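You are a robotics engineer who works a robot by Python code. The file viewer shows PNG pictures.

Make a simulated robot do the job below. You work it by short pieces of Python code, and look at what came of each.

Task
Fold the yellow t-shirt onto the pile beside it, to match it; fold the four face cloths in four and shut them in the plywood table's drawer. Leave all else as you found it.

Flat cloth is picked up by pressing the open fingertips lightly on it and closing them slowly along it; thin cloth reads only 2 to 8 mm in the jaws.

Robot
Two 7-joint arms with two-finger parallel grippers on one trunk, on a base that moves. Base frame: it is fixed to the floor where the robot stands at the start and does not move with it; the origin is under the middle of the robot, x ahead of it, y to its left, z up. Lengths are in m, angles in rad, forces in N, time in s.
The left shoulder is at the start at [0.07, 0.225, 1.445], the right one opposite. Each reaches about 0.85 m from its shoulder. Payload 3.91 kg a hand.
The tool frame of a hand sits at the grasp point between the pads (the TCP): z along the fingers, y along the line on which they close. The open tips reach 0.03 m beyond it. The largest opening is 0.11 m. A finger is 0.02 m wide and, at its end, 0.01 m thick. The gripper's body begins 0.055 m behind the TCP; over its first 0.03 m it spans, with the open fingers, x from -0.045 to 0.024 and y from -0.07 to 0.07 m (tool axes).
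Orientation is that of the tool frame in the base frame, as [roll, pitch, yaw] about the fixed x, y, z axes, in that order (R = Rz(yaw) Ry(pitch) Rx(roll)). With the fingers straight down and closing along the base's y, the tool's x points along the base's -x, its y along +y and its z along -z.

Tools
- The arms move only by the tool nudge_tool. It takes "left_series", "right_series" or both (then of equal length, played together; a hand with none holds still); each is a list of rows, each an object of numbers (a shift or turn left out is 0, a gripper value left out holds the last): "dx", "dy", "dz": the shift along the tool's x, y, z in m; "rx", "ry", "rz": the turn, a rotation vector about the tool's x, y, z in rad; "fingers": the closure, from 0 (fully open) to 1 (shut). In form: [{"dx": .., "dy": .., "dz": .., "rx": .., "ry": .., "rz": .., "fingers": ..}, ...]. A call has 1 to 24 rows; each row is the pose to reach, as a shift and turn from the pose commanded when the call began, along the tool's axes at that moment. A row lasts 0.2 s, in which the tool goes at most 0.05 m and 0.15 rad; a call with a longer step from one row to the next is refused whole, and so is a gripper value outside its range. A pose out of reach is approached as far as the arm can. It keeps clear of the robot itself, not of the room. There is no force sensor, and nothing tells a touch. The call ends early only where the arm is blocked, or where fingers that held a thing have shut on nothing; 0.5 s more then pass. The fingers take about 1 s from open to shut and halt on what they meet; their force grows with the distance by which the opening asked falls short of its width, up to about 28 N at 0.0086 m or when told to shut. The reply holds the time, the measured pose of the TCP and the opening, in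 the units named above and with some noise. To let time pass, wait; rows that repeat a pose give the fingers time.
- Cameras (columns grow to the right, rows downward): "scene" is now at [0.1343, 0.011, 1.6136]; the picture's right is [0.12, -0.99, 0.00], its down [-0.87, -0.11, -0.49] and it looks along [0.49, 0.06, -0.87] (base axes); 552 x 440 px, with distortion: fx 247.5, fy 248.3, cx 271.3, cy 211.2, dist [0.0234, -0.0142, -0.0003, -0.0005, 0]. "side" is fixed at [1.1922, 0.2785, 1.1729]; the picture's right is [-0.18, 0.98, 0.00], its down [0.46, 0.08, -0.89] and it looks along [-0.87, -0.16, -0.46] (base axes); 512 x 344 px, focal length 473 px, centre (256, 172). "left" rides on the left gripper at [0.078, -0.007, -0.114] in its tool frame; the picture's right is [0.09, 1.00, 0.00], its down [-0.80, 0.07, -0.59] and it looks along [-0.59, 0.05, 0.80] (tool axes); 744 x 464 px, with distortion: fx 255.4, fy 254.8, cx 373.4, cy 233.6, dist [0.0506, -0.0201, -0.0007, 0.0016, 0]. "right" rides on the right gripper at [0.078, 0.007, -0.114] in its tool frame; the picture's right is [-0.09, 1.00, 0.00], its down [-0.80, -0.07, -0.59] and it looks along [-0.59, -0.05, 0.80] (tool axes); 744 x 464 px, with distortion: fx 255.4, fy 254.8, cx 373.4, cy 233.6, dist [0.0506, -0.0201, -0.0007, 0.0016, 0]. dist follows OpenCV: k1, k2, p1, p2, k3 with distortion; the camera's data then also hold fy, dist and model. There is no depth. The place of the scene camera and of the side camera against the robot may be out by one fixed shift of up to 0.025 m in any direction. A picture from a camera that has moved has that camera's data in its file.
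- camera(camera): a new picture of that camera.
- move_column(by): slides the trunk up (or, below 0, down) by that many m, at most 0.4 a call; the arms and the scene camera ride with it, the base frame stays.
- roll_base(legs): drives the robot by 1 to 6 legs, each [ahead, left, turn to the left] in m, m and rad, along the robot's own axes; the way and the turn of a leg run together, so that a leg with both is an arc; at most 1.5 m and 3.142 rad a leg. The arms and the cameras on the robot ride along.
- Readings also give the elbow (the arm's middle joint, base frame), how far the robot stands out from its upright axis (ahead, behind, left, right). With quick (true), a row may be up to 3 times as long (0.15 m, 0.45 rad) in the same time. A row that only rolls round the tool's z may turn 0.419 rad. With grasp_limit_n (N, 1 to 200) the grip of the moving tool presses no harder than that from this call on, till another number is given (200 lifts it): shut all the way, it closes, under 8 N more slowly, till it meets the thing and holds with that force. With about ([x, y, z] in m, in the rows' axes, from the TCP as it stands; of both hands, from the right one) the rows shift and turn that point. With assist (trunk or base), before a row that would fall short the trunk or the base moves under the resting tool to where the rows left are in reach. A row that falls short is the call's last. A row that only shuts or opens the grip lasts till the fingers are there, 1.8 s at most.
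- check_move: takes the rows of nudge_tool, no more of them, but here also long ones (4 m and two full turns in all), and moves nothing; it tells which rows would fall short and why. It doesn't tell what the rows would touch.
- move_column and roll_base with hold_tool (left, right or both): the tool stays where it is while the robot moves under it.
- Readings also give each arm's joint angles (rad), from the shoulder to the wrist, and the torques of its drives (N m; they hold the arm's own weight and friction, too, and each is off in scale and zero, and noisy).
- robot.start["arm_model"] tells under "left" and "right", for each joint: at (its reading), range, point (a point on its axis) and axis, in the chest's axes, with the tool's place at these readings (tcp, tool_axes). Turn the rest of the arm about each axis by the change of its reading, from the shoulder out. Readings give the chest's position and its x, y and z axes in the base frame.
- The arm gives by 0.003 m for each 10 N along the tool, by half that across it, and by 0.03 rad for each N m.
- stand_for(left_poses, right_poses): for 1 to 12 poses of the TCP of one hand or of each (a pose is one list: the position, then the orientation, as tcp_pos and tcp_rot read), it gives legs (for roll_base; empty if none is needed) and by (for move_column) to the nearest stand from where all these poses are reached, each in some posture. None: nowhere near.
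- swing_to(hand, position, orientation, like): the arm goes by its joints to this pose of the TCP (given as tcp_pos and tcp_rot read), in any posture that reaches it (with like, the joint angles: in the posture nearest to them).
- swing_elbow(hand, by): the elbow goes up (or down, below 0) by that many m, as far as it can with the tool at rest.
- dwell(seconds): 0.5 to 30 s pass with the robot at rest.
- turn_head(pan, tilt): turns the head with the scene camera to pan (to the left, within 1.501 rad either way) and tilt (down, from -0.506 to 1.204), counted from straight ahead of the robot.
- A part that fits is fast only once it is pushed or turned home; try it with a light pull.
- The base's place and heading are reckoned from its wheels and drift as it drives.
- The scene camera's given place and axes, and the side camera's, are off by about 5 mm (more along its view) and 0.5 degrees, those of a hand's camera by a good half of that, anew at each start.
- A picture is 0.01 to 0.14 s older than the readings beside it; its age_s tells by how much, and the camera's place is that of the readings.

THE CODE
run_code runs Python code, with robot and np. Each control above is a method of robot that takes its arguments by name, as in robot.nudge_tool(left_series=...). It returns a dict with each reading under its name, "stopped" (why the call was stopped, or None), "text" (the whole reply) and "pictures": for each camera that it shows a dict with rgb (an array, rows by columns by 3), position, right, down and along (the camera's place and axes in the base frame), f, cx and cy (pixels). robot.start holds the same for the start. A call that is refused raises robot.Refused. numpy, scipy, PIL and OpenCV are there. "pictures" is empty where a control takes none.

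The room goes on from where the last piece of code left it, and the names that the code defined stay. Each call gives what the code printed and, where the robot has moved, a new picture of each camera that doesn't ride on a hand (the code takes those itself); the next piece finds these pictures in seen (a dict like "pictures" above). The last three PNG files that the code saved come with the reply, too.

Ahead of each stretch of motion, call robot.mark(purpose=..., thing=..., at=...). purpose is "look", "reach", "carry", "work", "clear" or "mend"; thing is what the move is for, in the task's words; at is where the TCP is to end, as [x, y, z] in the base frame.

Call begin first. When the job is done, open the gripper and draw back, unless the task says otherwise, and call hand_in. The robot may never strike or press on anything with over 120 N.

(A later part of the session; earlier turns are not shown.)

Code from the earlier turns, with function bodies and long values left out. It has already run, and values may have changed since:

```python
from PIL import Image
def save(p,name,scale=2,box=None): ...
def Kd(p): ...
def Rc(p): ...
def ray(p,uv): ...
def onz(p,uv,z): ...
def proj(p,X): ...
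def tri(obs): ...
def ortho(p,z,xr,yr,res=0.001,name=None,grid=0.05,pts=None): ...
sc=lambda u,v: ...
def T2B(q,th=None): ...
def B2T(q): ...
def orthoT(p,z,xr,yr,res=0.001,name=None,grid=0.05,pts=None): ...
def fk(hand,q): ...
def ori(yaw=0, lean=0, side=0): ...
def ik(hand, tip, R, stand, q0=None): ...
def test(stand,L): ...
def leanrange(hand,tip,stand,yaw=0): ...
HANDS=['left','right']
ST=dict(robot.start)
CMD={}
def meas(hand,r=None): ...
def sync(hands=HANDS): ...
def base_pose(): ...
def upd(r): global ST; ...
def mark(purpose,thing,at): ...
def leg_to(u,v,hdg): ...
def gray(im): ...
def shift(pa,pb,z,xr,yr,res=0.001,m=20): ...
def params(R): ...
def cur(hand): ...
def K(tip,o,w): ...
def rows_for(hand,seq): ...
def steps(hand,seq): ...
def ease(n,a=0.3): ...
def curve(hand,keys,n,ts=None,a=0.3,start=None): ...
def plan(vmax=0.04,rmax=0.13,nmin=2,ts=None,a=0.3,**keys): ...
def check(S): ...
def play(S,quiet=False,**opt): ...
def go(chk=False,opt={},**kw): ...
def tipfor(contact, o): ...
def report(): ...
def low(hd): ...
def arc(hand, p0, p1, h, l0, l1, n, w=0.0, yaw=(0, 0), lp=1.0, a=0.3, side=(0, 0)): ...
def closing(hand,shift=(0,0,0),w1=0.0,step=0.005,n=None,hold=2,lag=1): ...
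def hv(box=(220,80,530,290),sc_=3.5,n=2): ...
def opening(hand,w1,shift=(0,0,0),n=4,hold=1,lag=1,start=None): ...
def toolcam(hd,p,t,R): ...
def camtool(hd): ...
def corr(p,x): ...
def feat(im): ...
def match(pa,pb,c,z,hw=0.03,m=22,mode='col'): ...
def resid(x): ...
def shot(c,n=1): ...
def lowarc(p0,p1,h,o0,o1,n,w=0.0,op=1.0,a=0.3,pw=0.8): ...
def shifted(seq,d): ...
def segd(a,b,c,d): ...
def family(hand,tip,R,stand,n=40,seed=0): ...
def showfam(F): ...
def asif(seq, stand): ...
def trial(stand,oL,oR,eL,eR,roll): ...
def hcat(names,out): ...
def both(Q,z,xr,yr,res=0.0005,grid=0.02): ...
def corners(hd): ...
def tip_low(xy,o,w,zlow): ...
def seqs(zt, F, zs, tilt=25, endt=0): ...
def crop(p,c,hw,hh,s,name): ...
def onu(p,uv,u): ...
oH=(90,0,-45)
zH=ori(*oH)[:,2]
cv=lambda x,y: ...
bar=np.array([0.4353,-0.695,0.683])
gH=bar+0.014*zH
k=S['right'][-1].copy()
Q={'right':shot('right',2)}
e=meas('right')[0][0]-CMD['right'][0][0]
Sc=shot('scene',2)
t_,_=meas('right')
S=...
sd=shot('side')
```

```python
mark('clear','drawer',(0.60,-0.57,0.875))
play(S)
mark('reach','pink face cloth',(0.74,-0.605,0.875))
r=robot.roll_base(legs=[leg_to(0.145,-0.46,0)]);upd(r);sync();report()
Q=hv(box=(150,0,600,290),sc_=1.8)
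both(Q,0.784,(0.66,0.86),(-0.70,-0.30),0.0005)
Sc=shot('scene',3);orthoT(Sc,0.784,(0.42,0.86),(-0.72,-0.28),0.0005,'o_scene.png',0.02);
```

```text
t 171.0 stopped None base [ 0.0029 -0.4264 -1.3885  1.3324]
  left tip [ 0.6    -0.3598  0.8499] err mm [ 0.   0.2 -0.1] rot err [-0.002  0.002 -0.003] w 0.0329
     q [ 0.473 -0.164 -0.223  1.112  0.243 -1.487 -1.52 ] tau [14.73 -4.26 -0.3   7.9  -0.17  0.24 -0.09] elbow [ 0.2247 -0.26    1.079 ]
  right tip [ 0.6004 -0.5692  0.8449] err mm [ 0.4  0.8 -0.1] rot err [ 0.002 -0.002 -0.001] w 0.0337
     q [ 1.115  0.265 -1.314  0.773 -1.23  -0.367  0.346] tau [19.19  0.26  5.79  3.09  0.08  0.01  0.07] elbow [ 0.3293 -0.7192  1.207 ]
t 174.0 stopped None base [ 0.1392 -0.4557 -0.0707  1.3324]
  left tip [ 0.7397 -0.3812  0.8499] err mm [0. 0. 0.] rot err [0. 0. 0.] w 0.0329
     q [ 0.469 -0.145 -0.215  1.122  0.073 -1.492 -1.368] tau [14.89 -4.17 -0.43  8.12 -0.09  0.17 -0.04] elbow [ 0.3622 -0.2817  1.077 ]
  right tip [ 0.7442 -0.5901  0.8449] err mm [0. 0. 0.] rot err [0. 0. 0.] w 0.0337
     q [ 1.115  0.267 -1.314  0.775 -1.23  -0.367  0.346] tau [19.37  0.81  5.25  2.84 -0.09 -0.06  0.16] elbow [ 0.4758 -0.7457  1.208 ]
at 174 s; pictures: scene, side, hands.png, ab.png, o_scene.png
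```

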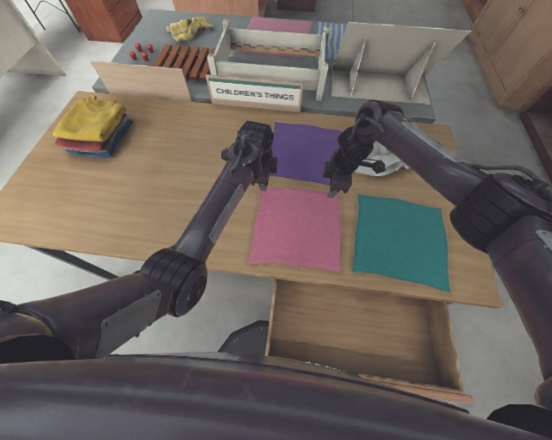

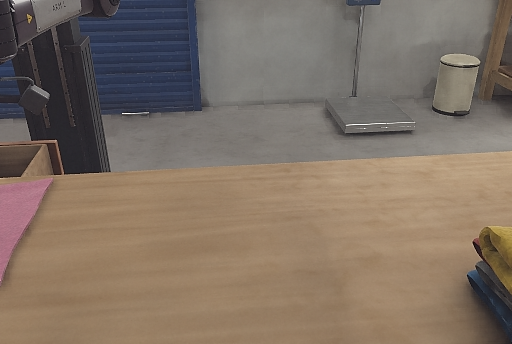

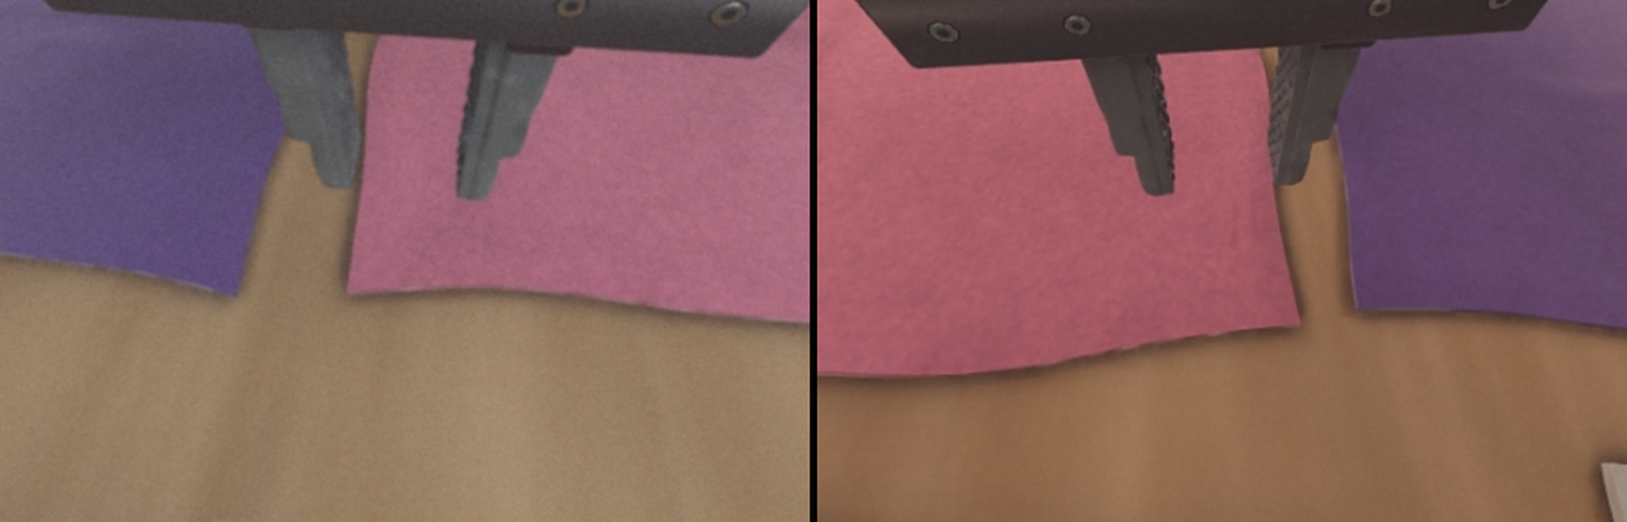

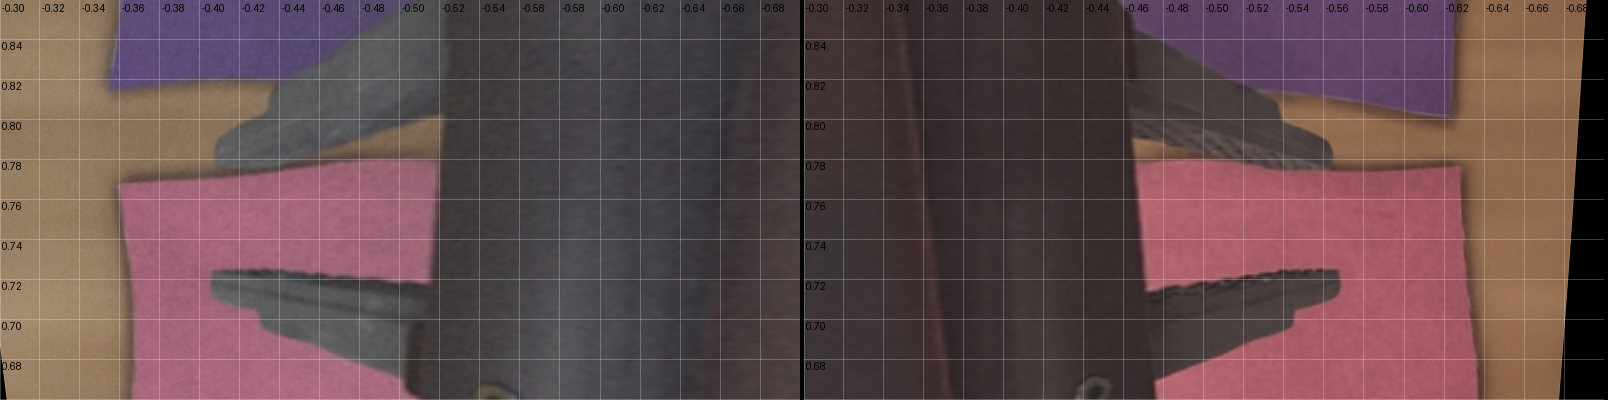

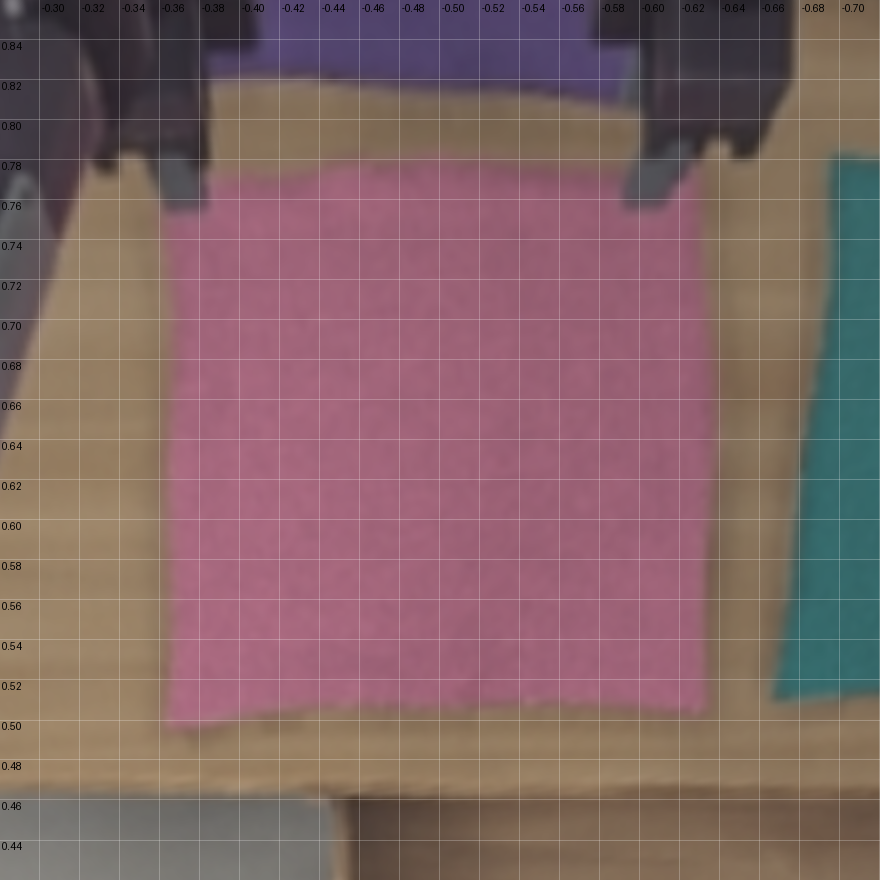

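```python
def keepw(S,w):
    for hd in S:
        for k in S[hd]: k[6]=w
    return S
oL=(-90,0,-5);oR=(90,0,5)
gl=tip_low((0.758,-0.39),oL,0.03,0.7782);gr=tip_low((0.7622,-0.60),oR,0.03,0.7782)
S=plan(left=[K(gl+[-0.002,0,0.015],oL,0.029),K(gl,oL,0.029)],right=[K(gr+[-0.002,0,0.015],oR,0.029),K(gr,oR,0.029)],nmin=7,a=0.45);keepw(S,0.029)
F=dict(left=lowarc(gl,(0.525,-0.393,0.80),0.085,oL,(-90,0,38),12),right=lowarc(gr,(0.53,-0.603,0.80),0.085,oR,(90,0,-38),12))
c=check({hd:S[hd]+F[hd] for hd in HANDS});assert 'every row' in c['text']
mark('reach','pink face cloth',(0.76,-0.6,0.812))
play(S);print(corners('left'),corners('right'))
Q=hv(sc_=2.6);Image.open('hands.png').save('a.png')
mark('work','pink face cloth',(0.75,-0.6,0.812))
play(dict(left=closing('left',(-0.0115,0,0),n=5,lag=1.1),right=closing('right',(-0.0115,0,0),n=5,lag=1.1)));print(corners('left'),corners('right'))
Q=hv(sc_=2.6)
```

```text
check: left hand would fall short: row 6, 7 (row 6: the arm is stretched; short by 0.014 m and 0.0 rad; another posture of the arm reaches the last pose; with assist the robot looks for a place from which the rows are in reach)
right hand would fall short: row 7 (row 7: the arm is stretched; short by 0.006 m and 0.0 rad; another posture of the arm reaches the last pose; with assist the robot looks for a place from which the rows are in reach)
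Traceback (most recent call last):
  File "code76", line 10, in <module>
    c=check({hd:S[hd]+F[hd] for hd in HANDS});assert 'every row' in c['text']
                                                     ^^^^^^^^^^^^^^^^^^^^^^^^
AssertionError
at 174 s; pictures: scene, side
```

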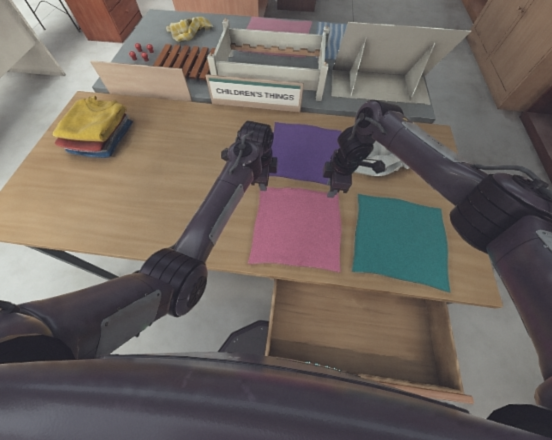

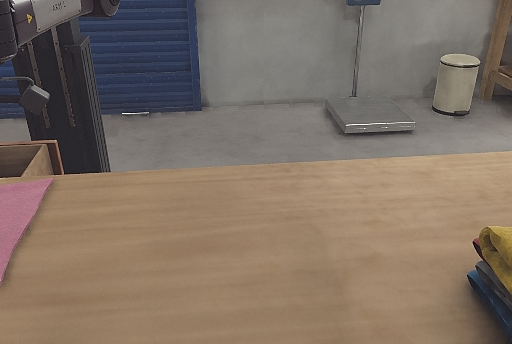

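```python
mark('reach','pink face cloth',(0.76,-0.6,0.812))
r=robot.move_column(by=-0.045);upd(r);sync()
S=plan(left=[K(gl+[-0.001,0,0.012],oL,0.029),K(gl,oL,0.029)],right=[K(gr+[-0.001,0,0.012],oR,0.029),K(gr,oR,0.029)],nmin=6,a=0.45);keepw(S,0.029)
c=check({hd:S[hd]+F[hd] for hd in HANDS});assert 'every row' in c['text']
play(S);print(corners('left'),corners('right'))
Q=hv(sc_=2.6);Image.open('hands.png').save('a.png')
mark('work','pink face cloth',(0.75,-0.6,0.812))
play(dict(left=closing('left',(-0.0115,0,0),n=5,lag=1.1),right=closing('right',(-0.0115,0,0),n=5,lag=1.1)));print(corners('left'),corners('right'))
Q=hv(sc_=2.6)
```

```text
check: every row is in reach
t 178.6 stopped None base [ 0.1392 -0.4557 -0.0134  1.2871]
  left tip [ 0.7593 -0.39    0.7819] err mm [ 1.3 -0.   1.7] rot err [-0.    -0.004 -0.002] w 0.0289
     q [ 0.831 -0.213 -0.152  0.49   0.051 -1.421 -1.36 ] tau [16.53 -3.97  0.16  5.99 -0.21  0.09 -0.05] elbow [ 0.4398 -0.3014  1.105 ]
  right tip [ 0.7641 -0.6007  0.7823] err mm [ 1.9 -0.7  2.1] rot err [-0.002 -0.004  0.006] w 0.0289
     q [ 0.899 -0.028 -0.173  0.419 -0.621 -1.354 -0.846] tau [16.47 -0.06  0.61  5.07  0.07 -0.11  0.05] elbow [ 0.4555 -0.673   1.116 ]
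[np.float64(0.78), np.float64(0.7831)] [np.float64(0.7835), np.float64(0.7804)]
t 180.9 stopped None base [ 0.1394 -0.4558 -0.0134  1.2869]
  left tip [ 0.7486 -0.3916  0.7826] err mm [ 2.1 -1.6  2.4] rot err [-0.004 -0.007 -0.005] w 0.0042
     q [ 0.744 -0.204 -0.176  0.637  0.056 -1.477 -1.361] tau [13.53 -3.36 -0.16  5.15 -0.08 -0.35 -0.04] elbow [ 0.4229 -0.2986  1.085 ]
  right tip [ 0.7544 -0.5997  0.783 ] err mm [3.7 0.3 2.8] rot err [ 0.002 -0.007  0.001] w 0.0044
     q [ 0.827 -0.017 -0.15   0.543 -0.702 -1.401 -0.771] tau [14.31 -0.15  0.12  4.1  -0.27 -0.33  0.01] elbow [ 0.443  -0.6766  1.099 ]
[np.float64(0.7817), np.float64(0.7827)] [np.float64(0.7832), np.float64(0.7822)]
at 181 s; pictures: scene, side, a.png, hands.png
```

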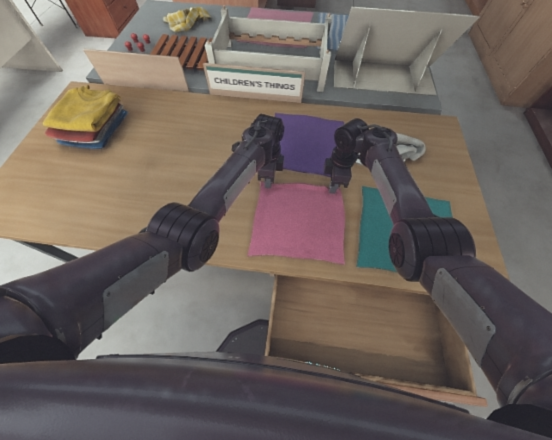

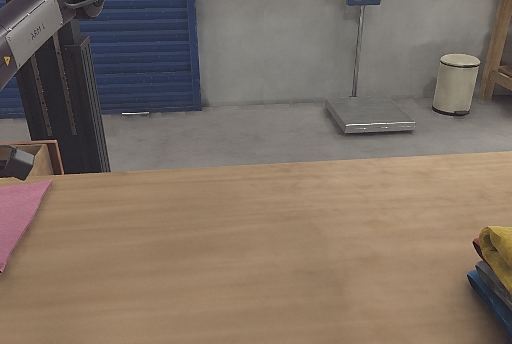

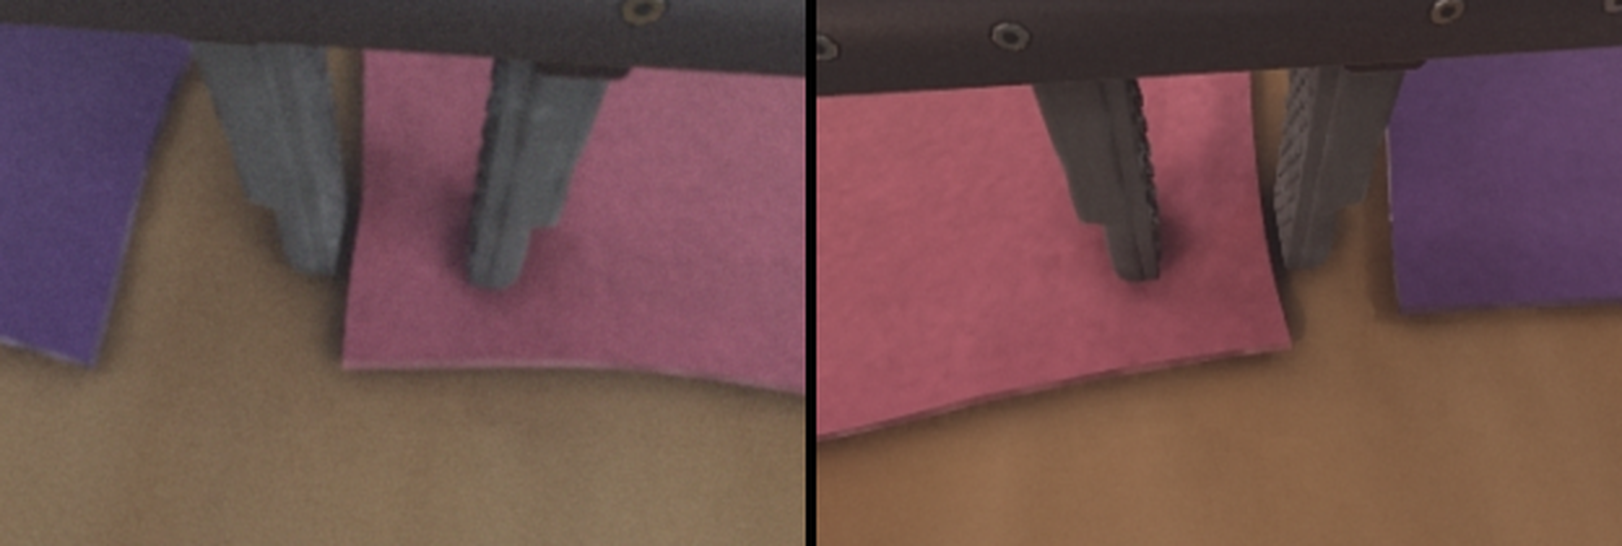

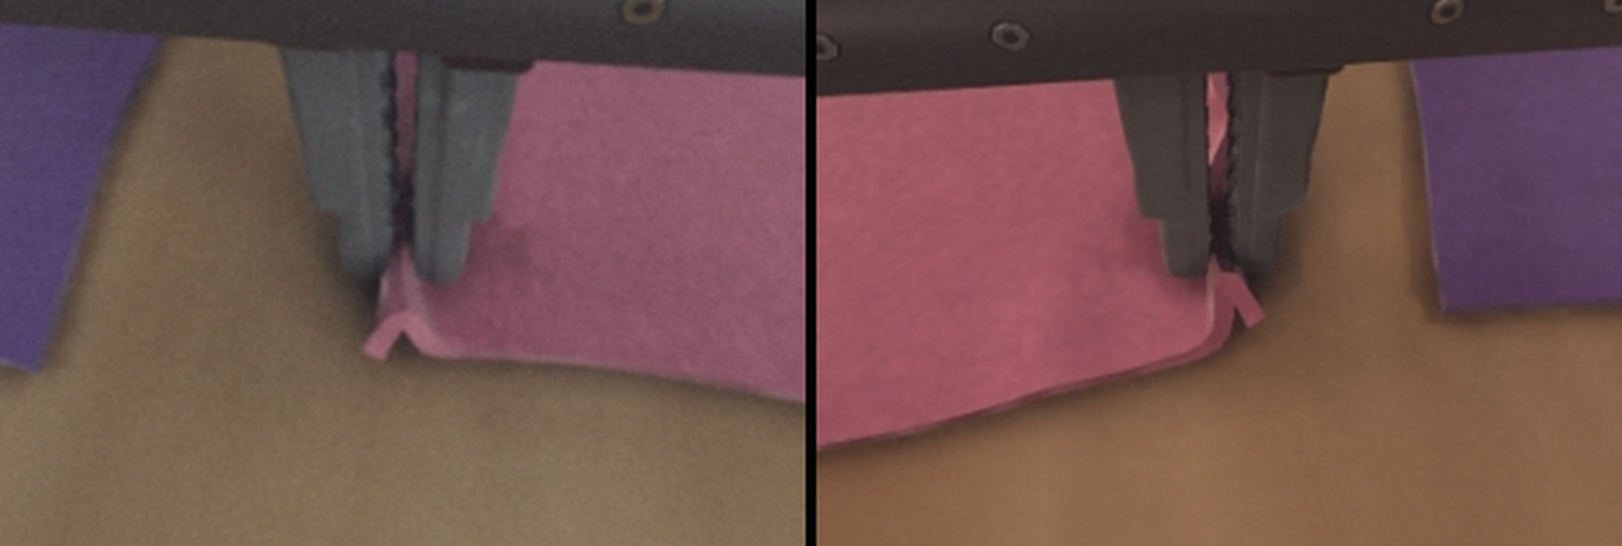

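```python
eL=(-90,0,38);eR=(90,0,-38)
S=dict(left=lowarc(CMD['left'][0],(0.530,-0.393,0.797),0.075,oL,eL,16),right=lowarc(CMD['right'][0],(0.535,-0.603,0.797),0.075,oR,eR,16))
c=check(S);assert 'every row' in c['text']
mark('work','pink face cloth',(0.517,-0.603,0.82))
play(S)
Q=hv(sc_=2.6)
both(Q,0.786,(0.44,0.70),(-0.70,-0.30),0.0005)
```

```text
check: every row is in reach
t 184.6 stopped None base [ 0.1392 -0.4557 -0.0707  1.2872]
  left tip [ 0.5297 -0.3926  0.7975] err mm [-0.3  0.4  0.5] rot err [0.003 0.002 0.002] w 0.0042
     q [ 0.41   0.63  -1.616  1.936  0.862 -1.199 -0.787] tau [ 6.25  0.32  4.7   6.02  0.54  0.33 -0.08] elbow [ 0.3118 -0.074   1.054 ]
  right tip [ 0.535  -0.6035  0.7964] err mm [-0.  -0.5 -0.6] rot err [-0.002  0.002  0.002] w 0.0042
     q [ 0.424  0.92  -1.553  2.047  0.49  -1.073 -0.454] tau [6.69 4.2  4.94 5.83 0.78 0.   0.14] elbow [ 0.2906 -0.9111  1.107 ]
at 185 s; pictures: scene, side, hands.png, ab.png
```

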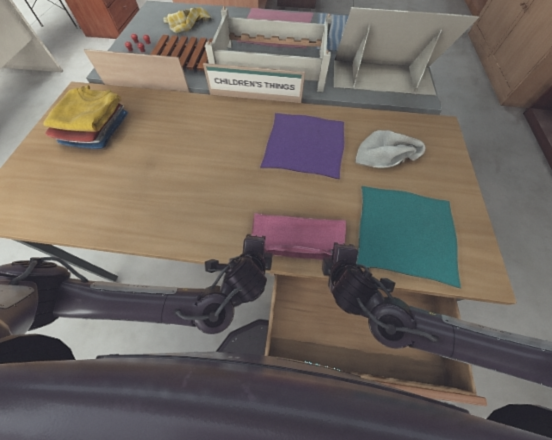

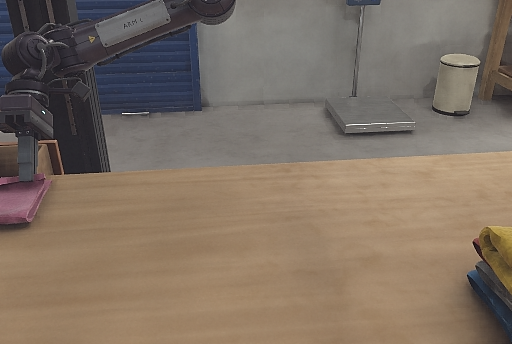

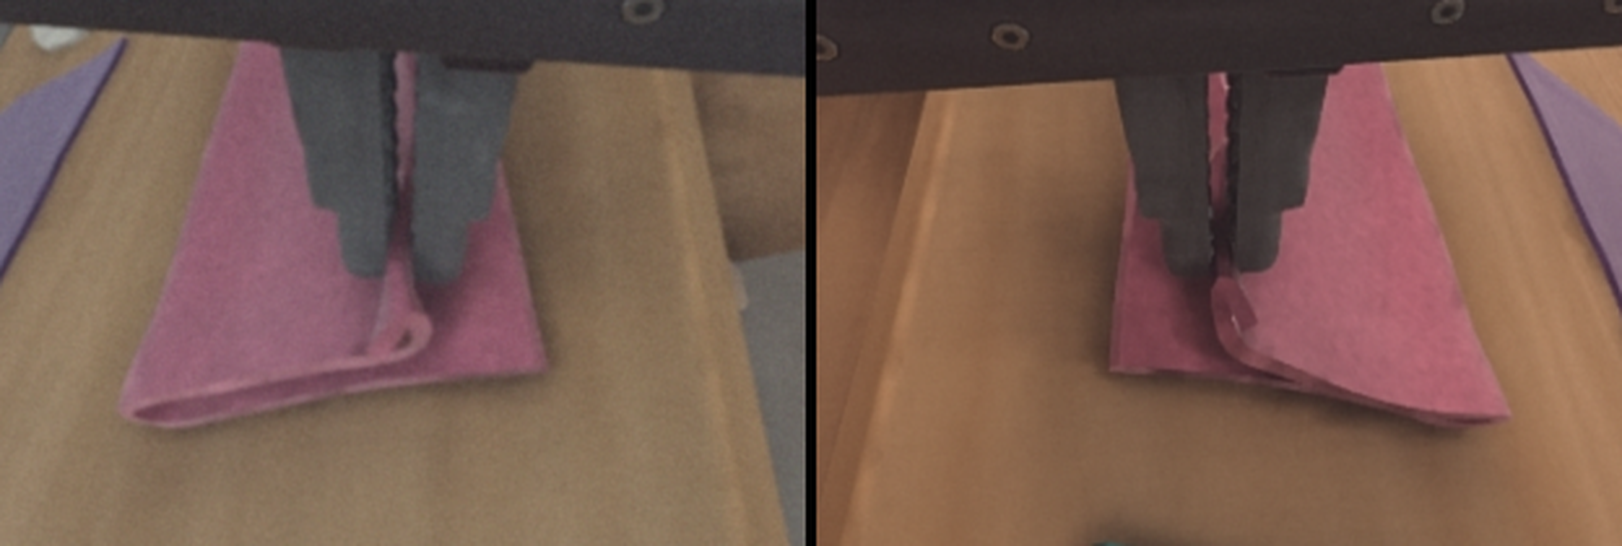

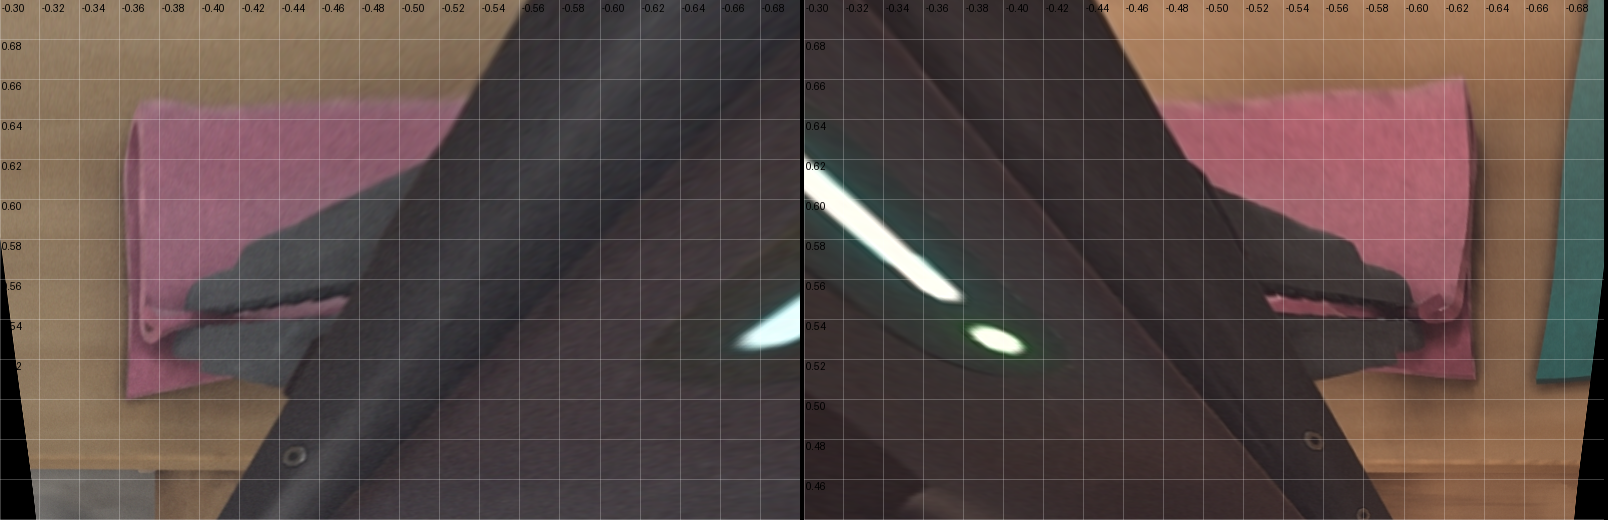

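```python
import inspect
report()
Q=hv()
p=shot('scene',3); save(p,'scene.png',2)
p=shot('side',3); save(p,'side.png',2)
```

```text
t 184.6 stopped None base [ 0.1392 -0.4557 -0.0707  1.2872]
  left tip [ 0.5297 -0.3926  0.7975] err mm [-0.3  0.4  0.5] rot err [0.003 0.002 0.002] w 0.0042
     q [ 0.41   0.63  -1.616  1.936  0.862 -1.199 -0.787] tau [ 6.25  0.32  4.7   6.02  0.54  0.33 -0.08] elbow [ 0.3118 -0.074   1.054 ]
  right tip [ 0.535  -0.6035  0.7964] err mm [-0.  -0.5 -0.6] rot err [-0.002  0.002  0.002] w 0.0042
     q [ 0.424  0.92  -1.553  2.047  0.49  -1.073 -0.454] tau [6.69 4.2  4.94 5.83 0.78 0.   0.14] elbow [ 0.2906 -0.9111  1.107 ]
at 185 s; pictures: scene.png, side.png
```

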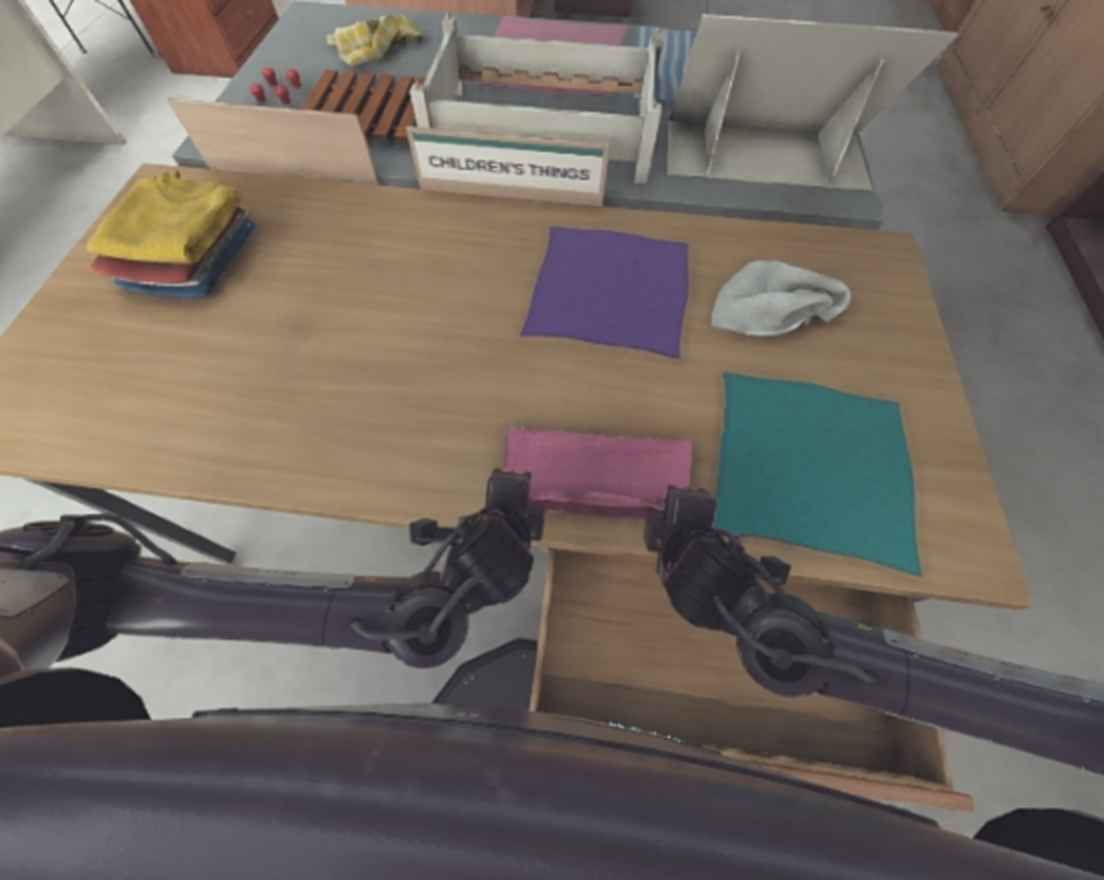

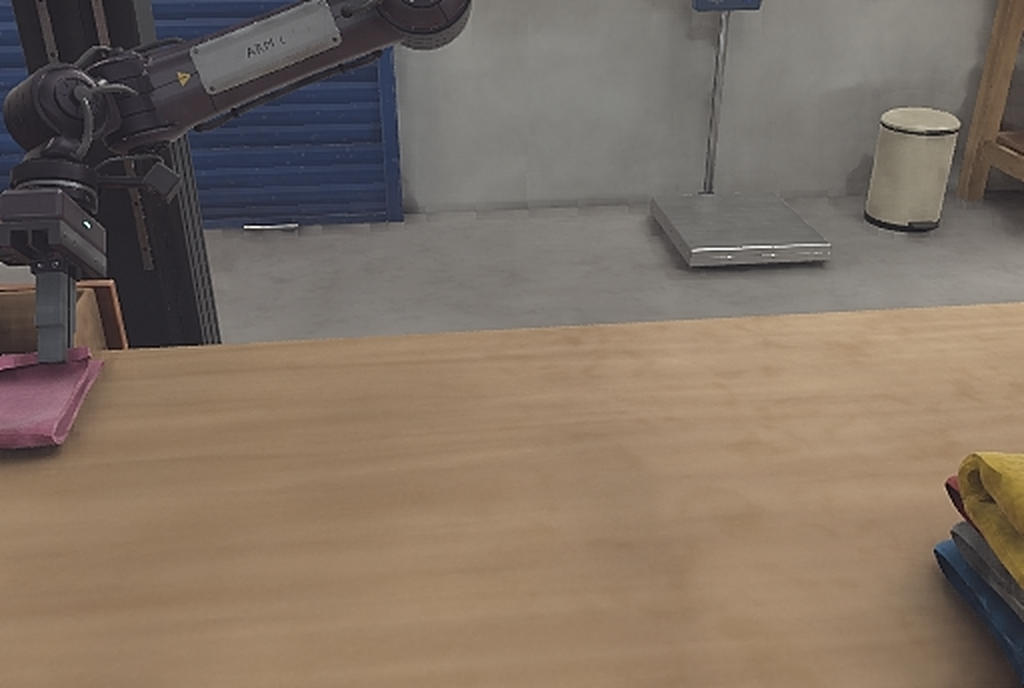

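View /tmp/hands.png

```text
The path /tmp/hands.png does not exist. Please provide a valid path.
```

```python
import os;print(os.getcwd())
Q=hv(box=(170,40,580,330),sc_=2.2)
both(Q,0.787,(0.46,0.70),(-0.68,-0.32),res=0.0005)
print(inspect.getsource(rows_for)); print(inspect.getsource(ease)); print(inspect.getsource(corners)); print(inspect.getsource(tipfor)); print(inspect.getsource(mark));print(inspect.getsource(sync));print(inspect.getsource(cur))
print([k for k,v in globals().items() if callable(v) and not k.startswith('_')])
```

```text
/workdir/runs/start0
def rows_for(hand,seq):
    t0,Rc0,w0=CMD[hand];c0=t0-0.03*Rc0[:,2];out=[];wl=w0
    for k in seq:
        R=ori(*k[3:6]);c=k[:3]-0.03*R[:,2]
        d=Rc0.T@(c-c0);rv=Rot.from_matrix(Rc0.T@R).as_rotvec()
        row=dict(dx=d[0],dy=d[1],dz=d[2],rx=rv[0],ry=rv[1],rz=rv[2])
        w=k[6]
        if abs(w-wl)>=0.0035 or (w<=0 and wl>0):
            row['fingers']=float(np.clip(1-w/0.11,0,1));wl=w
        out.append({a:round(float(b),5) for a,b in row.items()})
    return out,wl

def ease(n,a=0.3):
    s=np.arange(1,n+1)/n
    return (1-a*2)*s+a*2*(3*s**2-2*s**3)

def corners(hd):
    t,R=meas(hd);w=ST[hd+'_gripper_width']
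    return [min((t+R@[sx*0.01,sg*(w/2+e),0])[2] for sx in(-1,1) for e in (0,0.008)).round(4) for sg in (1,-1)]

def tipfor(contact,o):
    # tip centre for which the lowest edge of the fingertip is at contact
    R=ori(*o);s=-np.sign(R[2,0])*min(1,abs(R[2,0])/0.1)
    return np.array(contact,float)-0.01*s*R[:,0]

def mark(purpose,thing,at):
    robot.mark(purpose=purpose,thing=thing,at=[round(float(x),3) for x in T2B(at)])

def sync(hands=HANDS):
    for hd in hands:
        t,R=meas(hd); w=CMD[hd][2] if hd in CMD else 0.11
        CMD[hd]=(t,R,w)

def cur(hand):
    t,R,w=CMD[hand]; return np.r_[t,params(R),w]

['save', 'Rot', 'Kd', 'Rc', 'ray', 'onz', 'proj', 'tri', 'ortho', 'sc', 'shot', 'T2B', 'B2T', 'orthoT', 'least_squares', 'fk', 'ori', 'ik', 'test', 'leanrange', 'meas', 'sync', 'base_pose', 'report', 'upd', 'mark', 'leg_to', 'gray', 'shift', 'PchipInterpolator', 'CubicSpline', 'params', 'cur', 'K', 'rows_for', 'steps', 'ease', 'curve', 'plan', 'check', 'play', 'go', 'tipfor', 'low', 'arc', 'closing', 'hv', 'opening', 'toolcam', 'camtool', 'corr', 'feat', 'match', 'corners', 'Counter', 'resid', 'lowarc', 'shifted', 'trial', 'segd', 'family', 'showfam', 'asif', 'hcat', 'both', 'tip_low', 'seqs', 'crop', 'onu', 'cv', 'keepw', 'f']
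at 185 s; pictures: hands.png, ab.png
```

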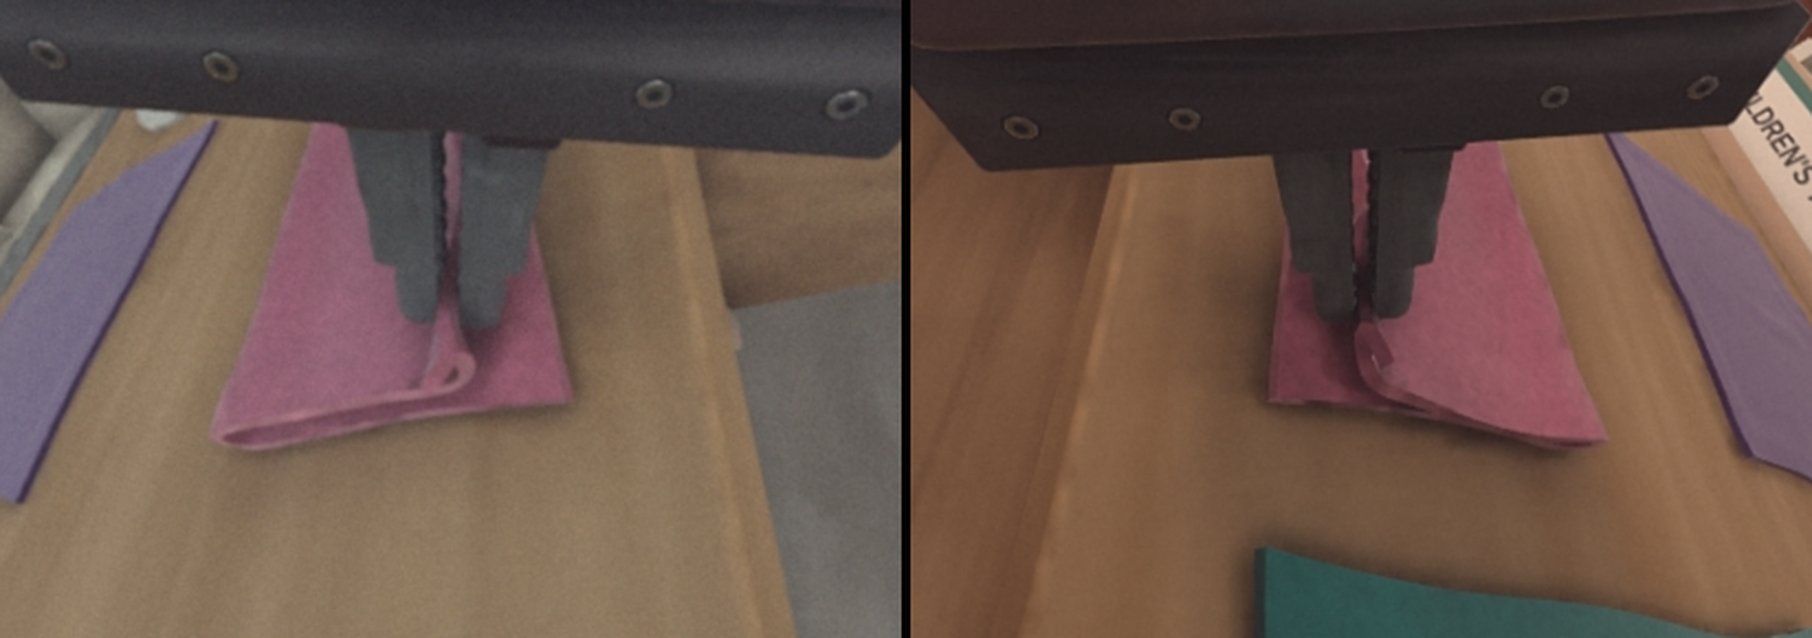

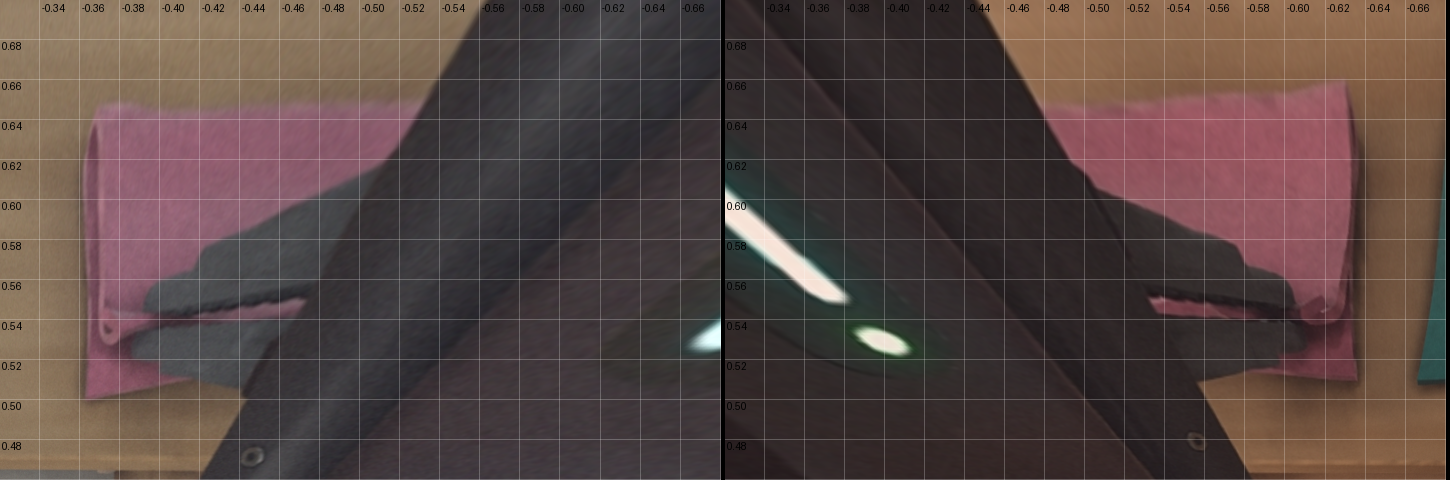

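```python
mark('clear','pink face cloth',(0.52,-0.39,0.80))
S={hd:opening(hd,0.02,shift=(-0.004,0,0.004),n=3,hold=1,lag=1) for hd in HANDS}
play(S)
print([corners(hd) for hd in HANDS])
Q=hv(box=(250,100,500,290),sc_=3.5)
p=shot('side',3); save(p,'side.png',6,(0,120,110,240))
```

```text
t 186.6 stopped None base [ 0.1393 -0.4558 -0.0134  1.2872]
  left tip [ 0.5258 -0.3923  0.8009] err mm [-0.2  0.7 -0.1] rot err [ 0.    -0.001  0.002] w 0.0204
     q [ 0.424  0.634 -1.646  1.951  0.901 -1.203 -0.801] tau [ 6.7   0.08  4.54  6.43  0.39  0.54 -0.1 ] elbow [ 0.3143 -0.0727  1.056 ]
  right tip [ 0.5305 -0.6035  0.8007] err mm [-0.5 -0.5 -0.3] rot err [ 0.    -0.     0.002] w 0.0198
     q [ 0.428  0.929 -1.573  2.066  0.525 -1.079 -0.475] tau [7.06 4.07 4.11 6.19 0.7  0.2  0.07] elbow [ 0.29  -0.913  1.109]
[[np.float64(0.8072), np.float64(0.7897)], [np.float64(0.7896), np.float64(0.8068)]]
at 187 s; pictures: scene, side, hands.png, side.png
```

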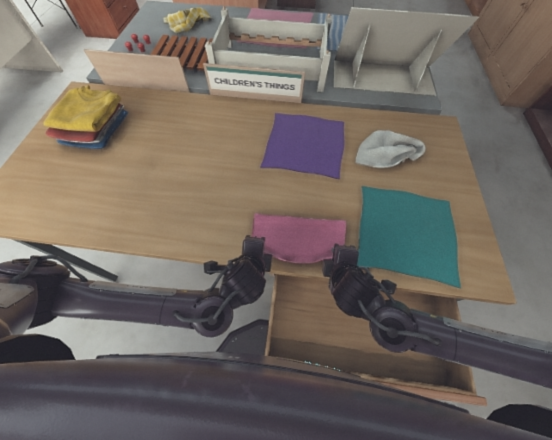

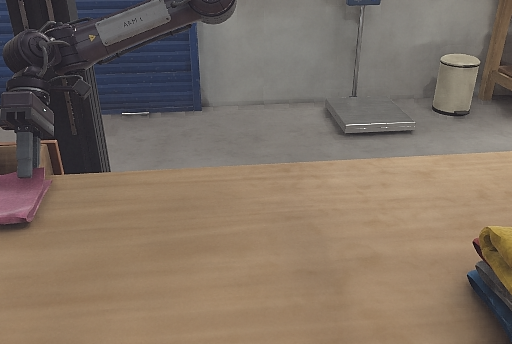

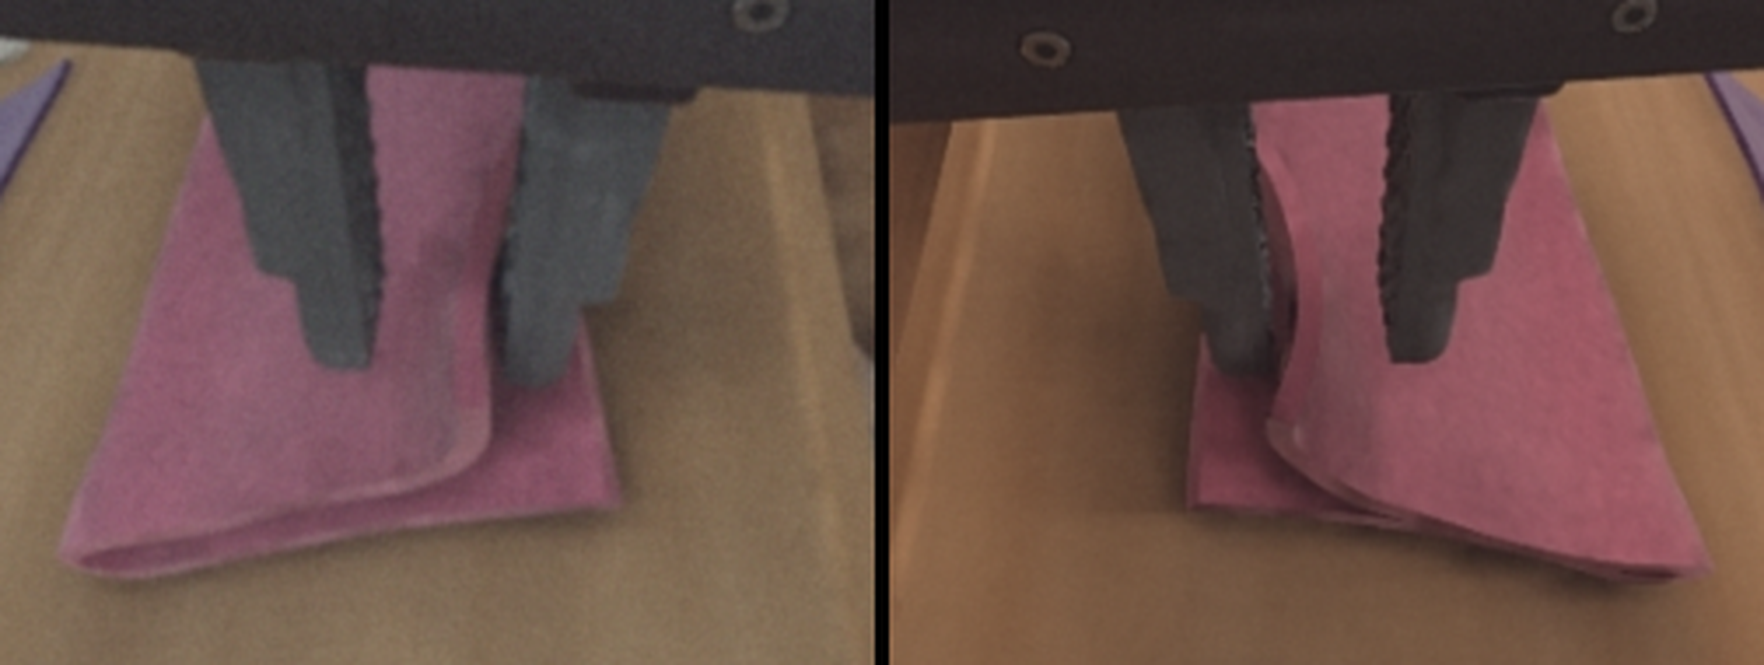

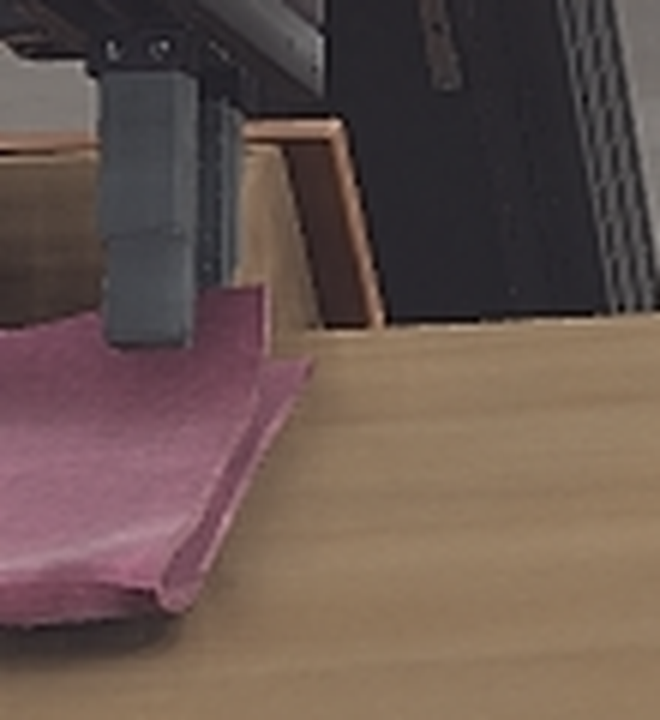

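```python
oP=(0,0,-8)
hov=K((0.565,-0.378,0.825),oP,0.036)
S=plan(left=[K((0.492,-0.390,0.812),(-90,0,38),0.02),K((0.50,-0.30,0.86),(-90,0,25),0.02),K((0.58,-0.15,0.88),(-90,0,0),0.02)],
       right=[K((0.497,-0.603,0.812),(90,0,-38),0.02),K((0.505,-0.56,0.86),(65,0,-26),0.025),hov],ts=[0,0.16,0.45,1])
print(len(S['left']));check(S)
seq=[hov,K((0.565,-0.378,0.781),oP,0.036)]+lowarc((0.565,-0.385,0.781),(0.565,-0.61,0.803),0.075,oP,(0,0,38),6)+[K((0.575,-0.62,0.781),(0,0,10),0.04),K((0.575,-0.56,0.95),(0,0,0),0.0),K((0.365,-0.50,0.95),(0,0,0),0.0),K((0.365,-0.48,0.79),(0,0,0),0.0),K((0.365,-0.56,0.72),(0,0,20),0.0),K((0.365,-0.62,0.665),(0,0,35),0.0)]
check({'right':seq})
```

```text
22
check: right hand would fall short: row 10, 11, 12, 13, 14, 15, 16, 17, 18, 19, 20, 21, 22 (row 10: the arm would meet the robot's body; short by 0.006 m and 0.052 rad; another posture of the arm reaches the last pose; with assist the robot looks for a place from which the rows are in reach)
check: right hand would fall short: row 1, 2, 3, 4, 5, 6, 7, 8, 9, 10, 11, 12 (row 1: the arm would meet the other arm; short by 0.063 m and 0.436 rad; another posture of the arm reaches the last pose; with assist the robot looks for a place from which the rows are in reach)
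at 187 s; pictures: scene, side
```

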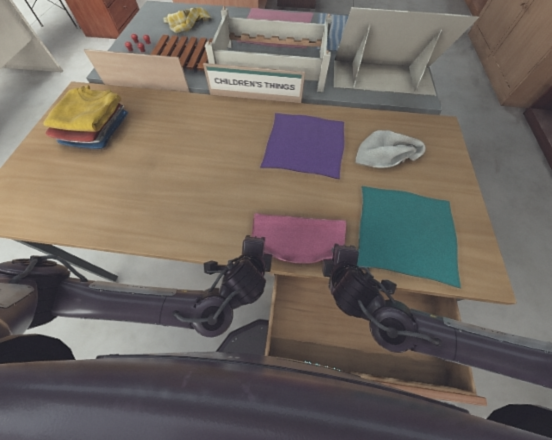

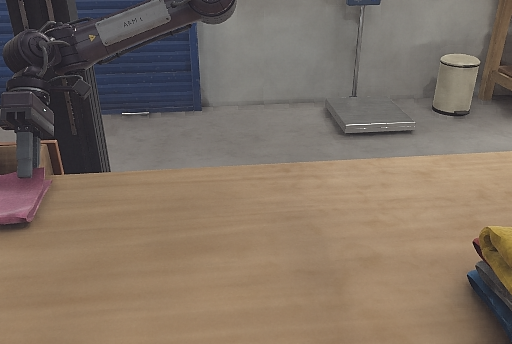

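```python
L=[K((0.492,-0.390,0.812),(-90,0,38),0.02),K((0.52,-0.30,0.85),(-90,0,20),0.02),K((0.58,-0.15,0.88),(-90,0,0),0.02)]
for mid in [K((0.52,-0.57,0.845),(75,0,-15),0.025),K((0.53,-0.58,0.84),(85,0,-10),0.025)]:
    S=plan(left=L,right=[K((0.497,-0.603,0.812),(90,0,-36),0.02),mid,hov],ts=[0,0.16,0.45,1])
    print(len(S['left']));check(S)
```

```text
23
check: right hand would fall short: row 14, 15, 16, 17, 18, 19, 20, 21, 22, 23 (row 14: the arm would meet the robot's body; short by 0.017 m and 0.105 rad; another posture of the arm reaches the last pose; with assist the robot looks for a place from which the rows are in reach)
28
check: right hand would fall short: row 17, 18, 19, 20, 21, 22, 23, 24 (row 17: the arm would meet the robot's body; short by 0.016 m and 0.122 rad; another posture of the arm reaches the last pose; with assist the robot looks for a place from which the rows are in reach)
at 187 s; pictures: scene, side
```

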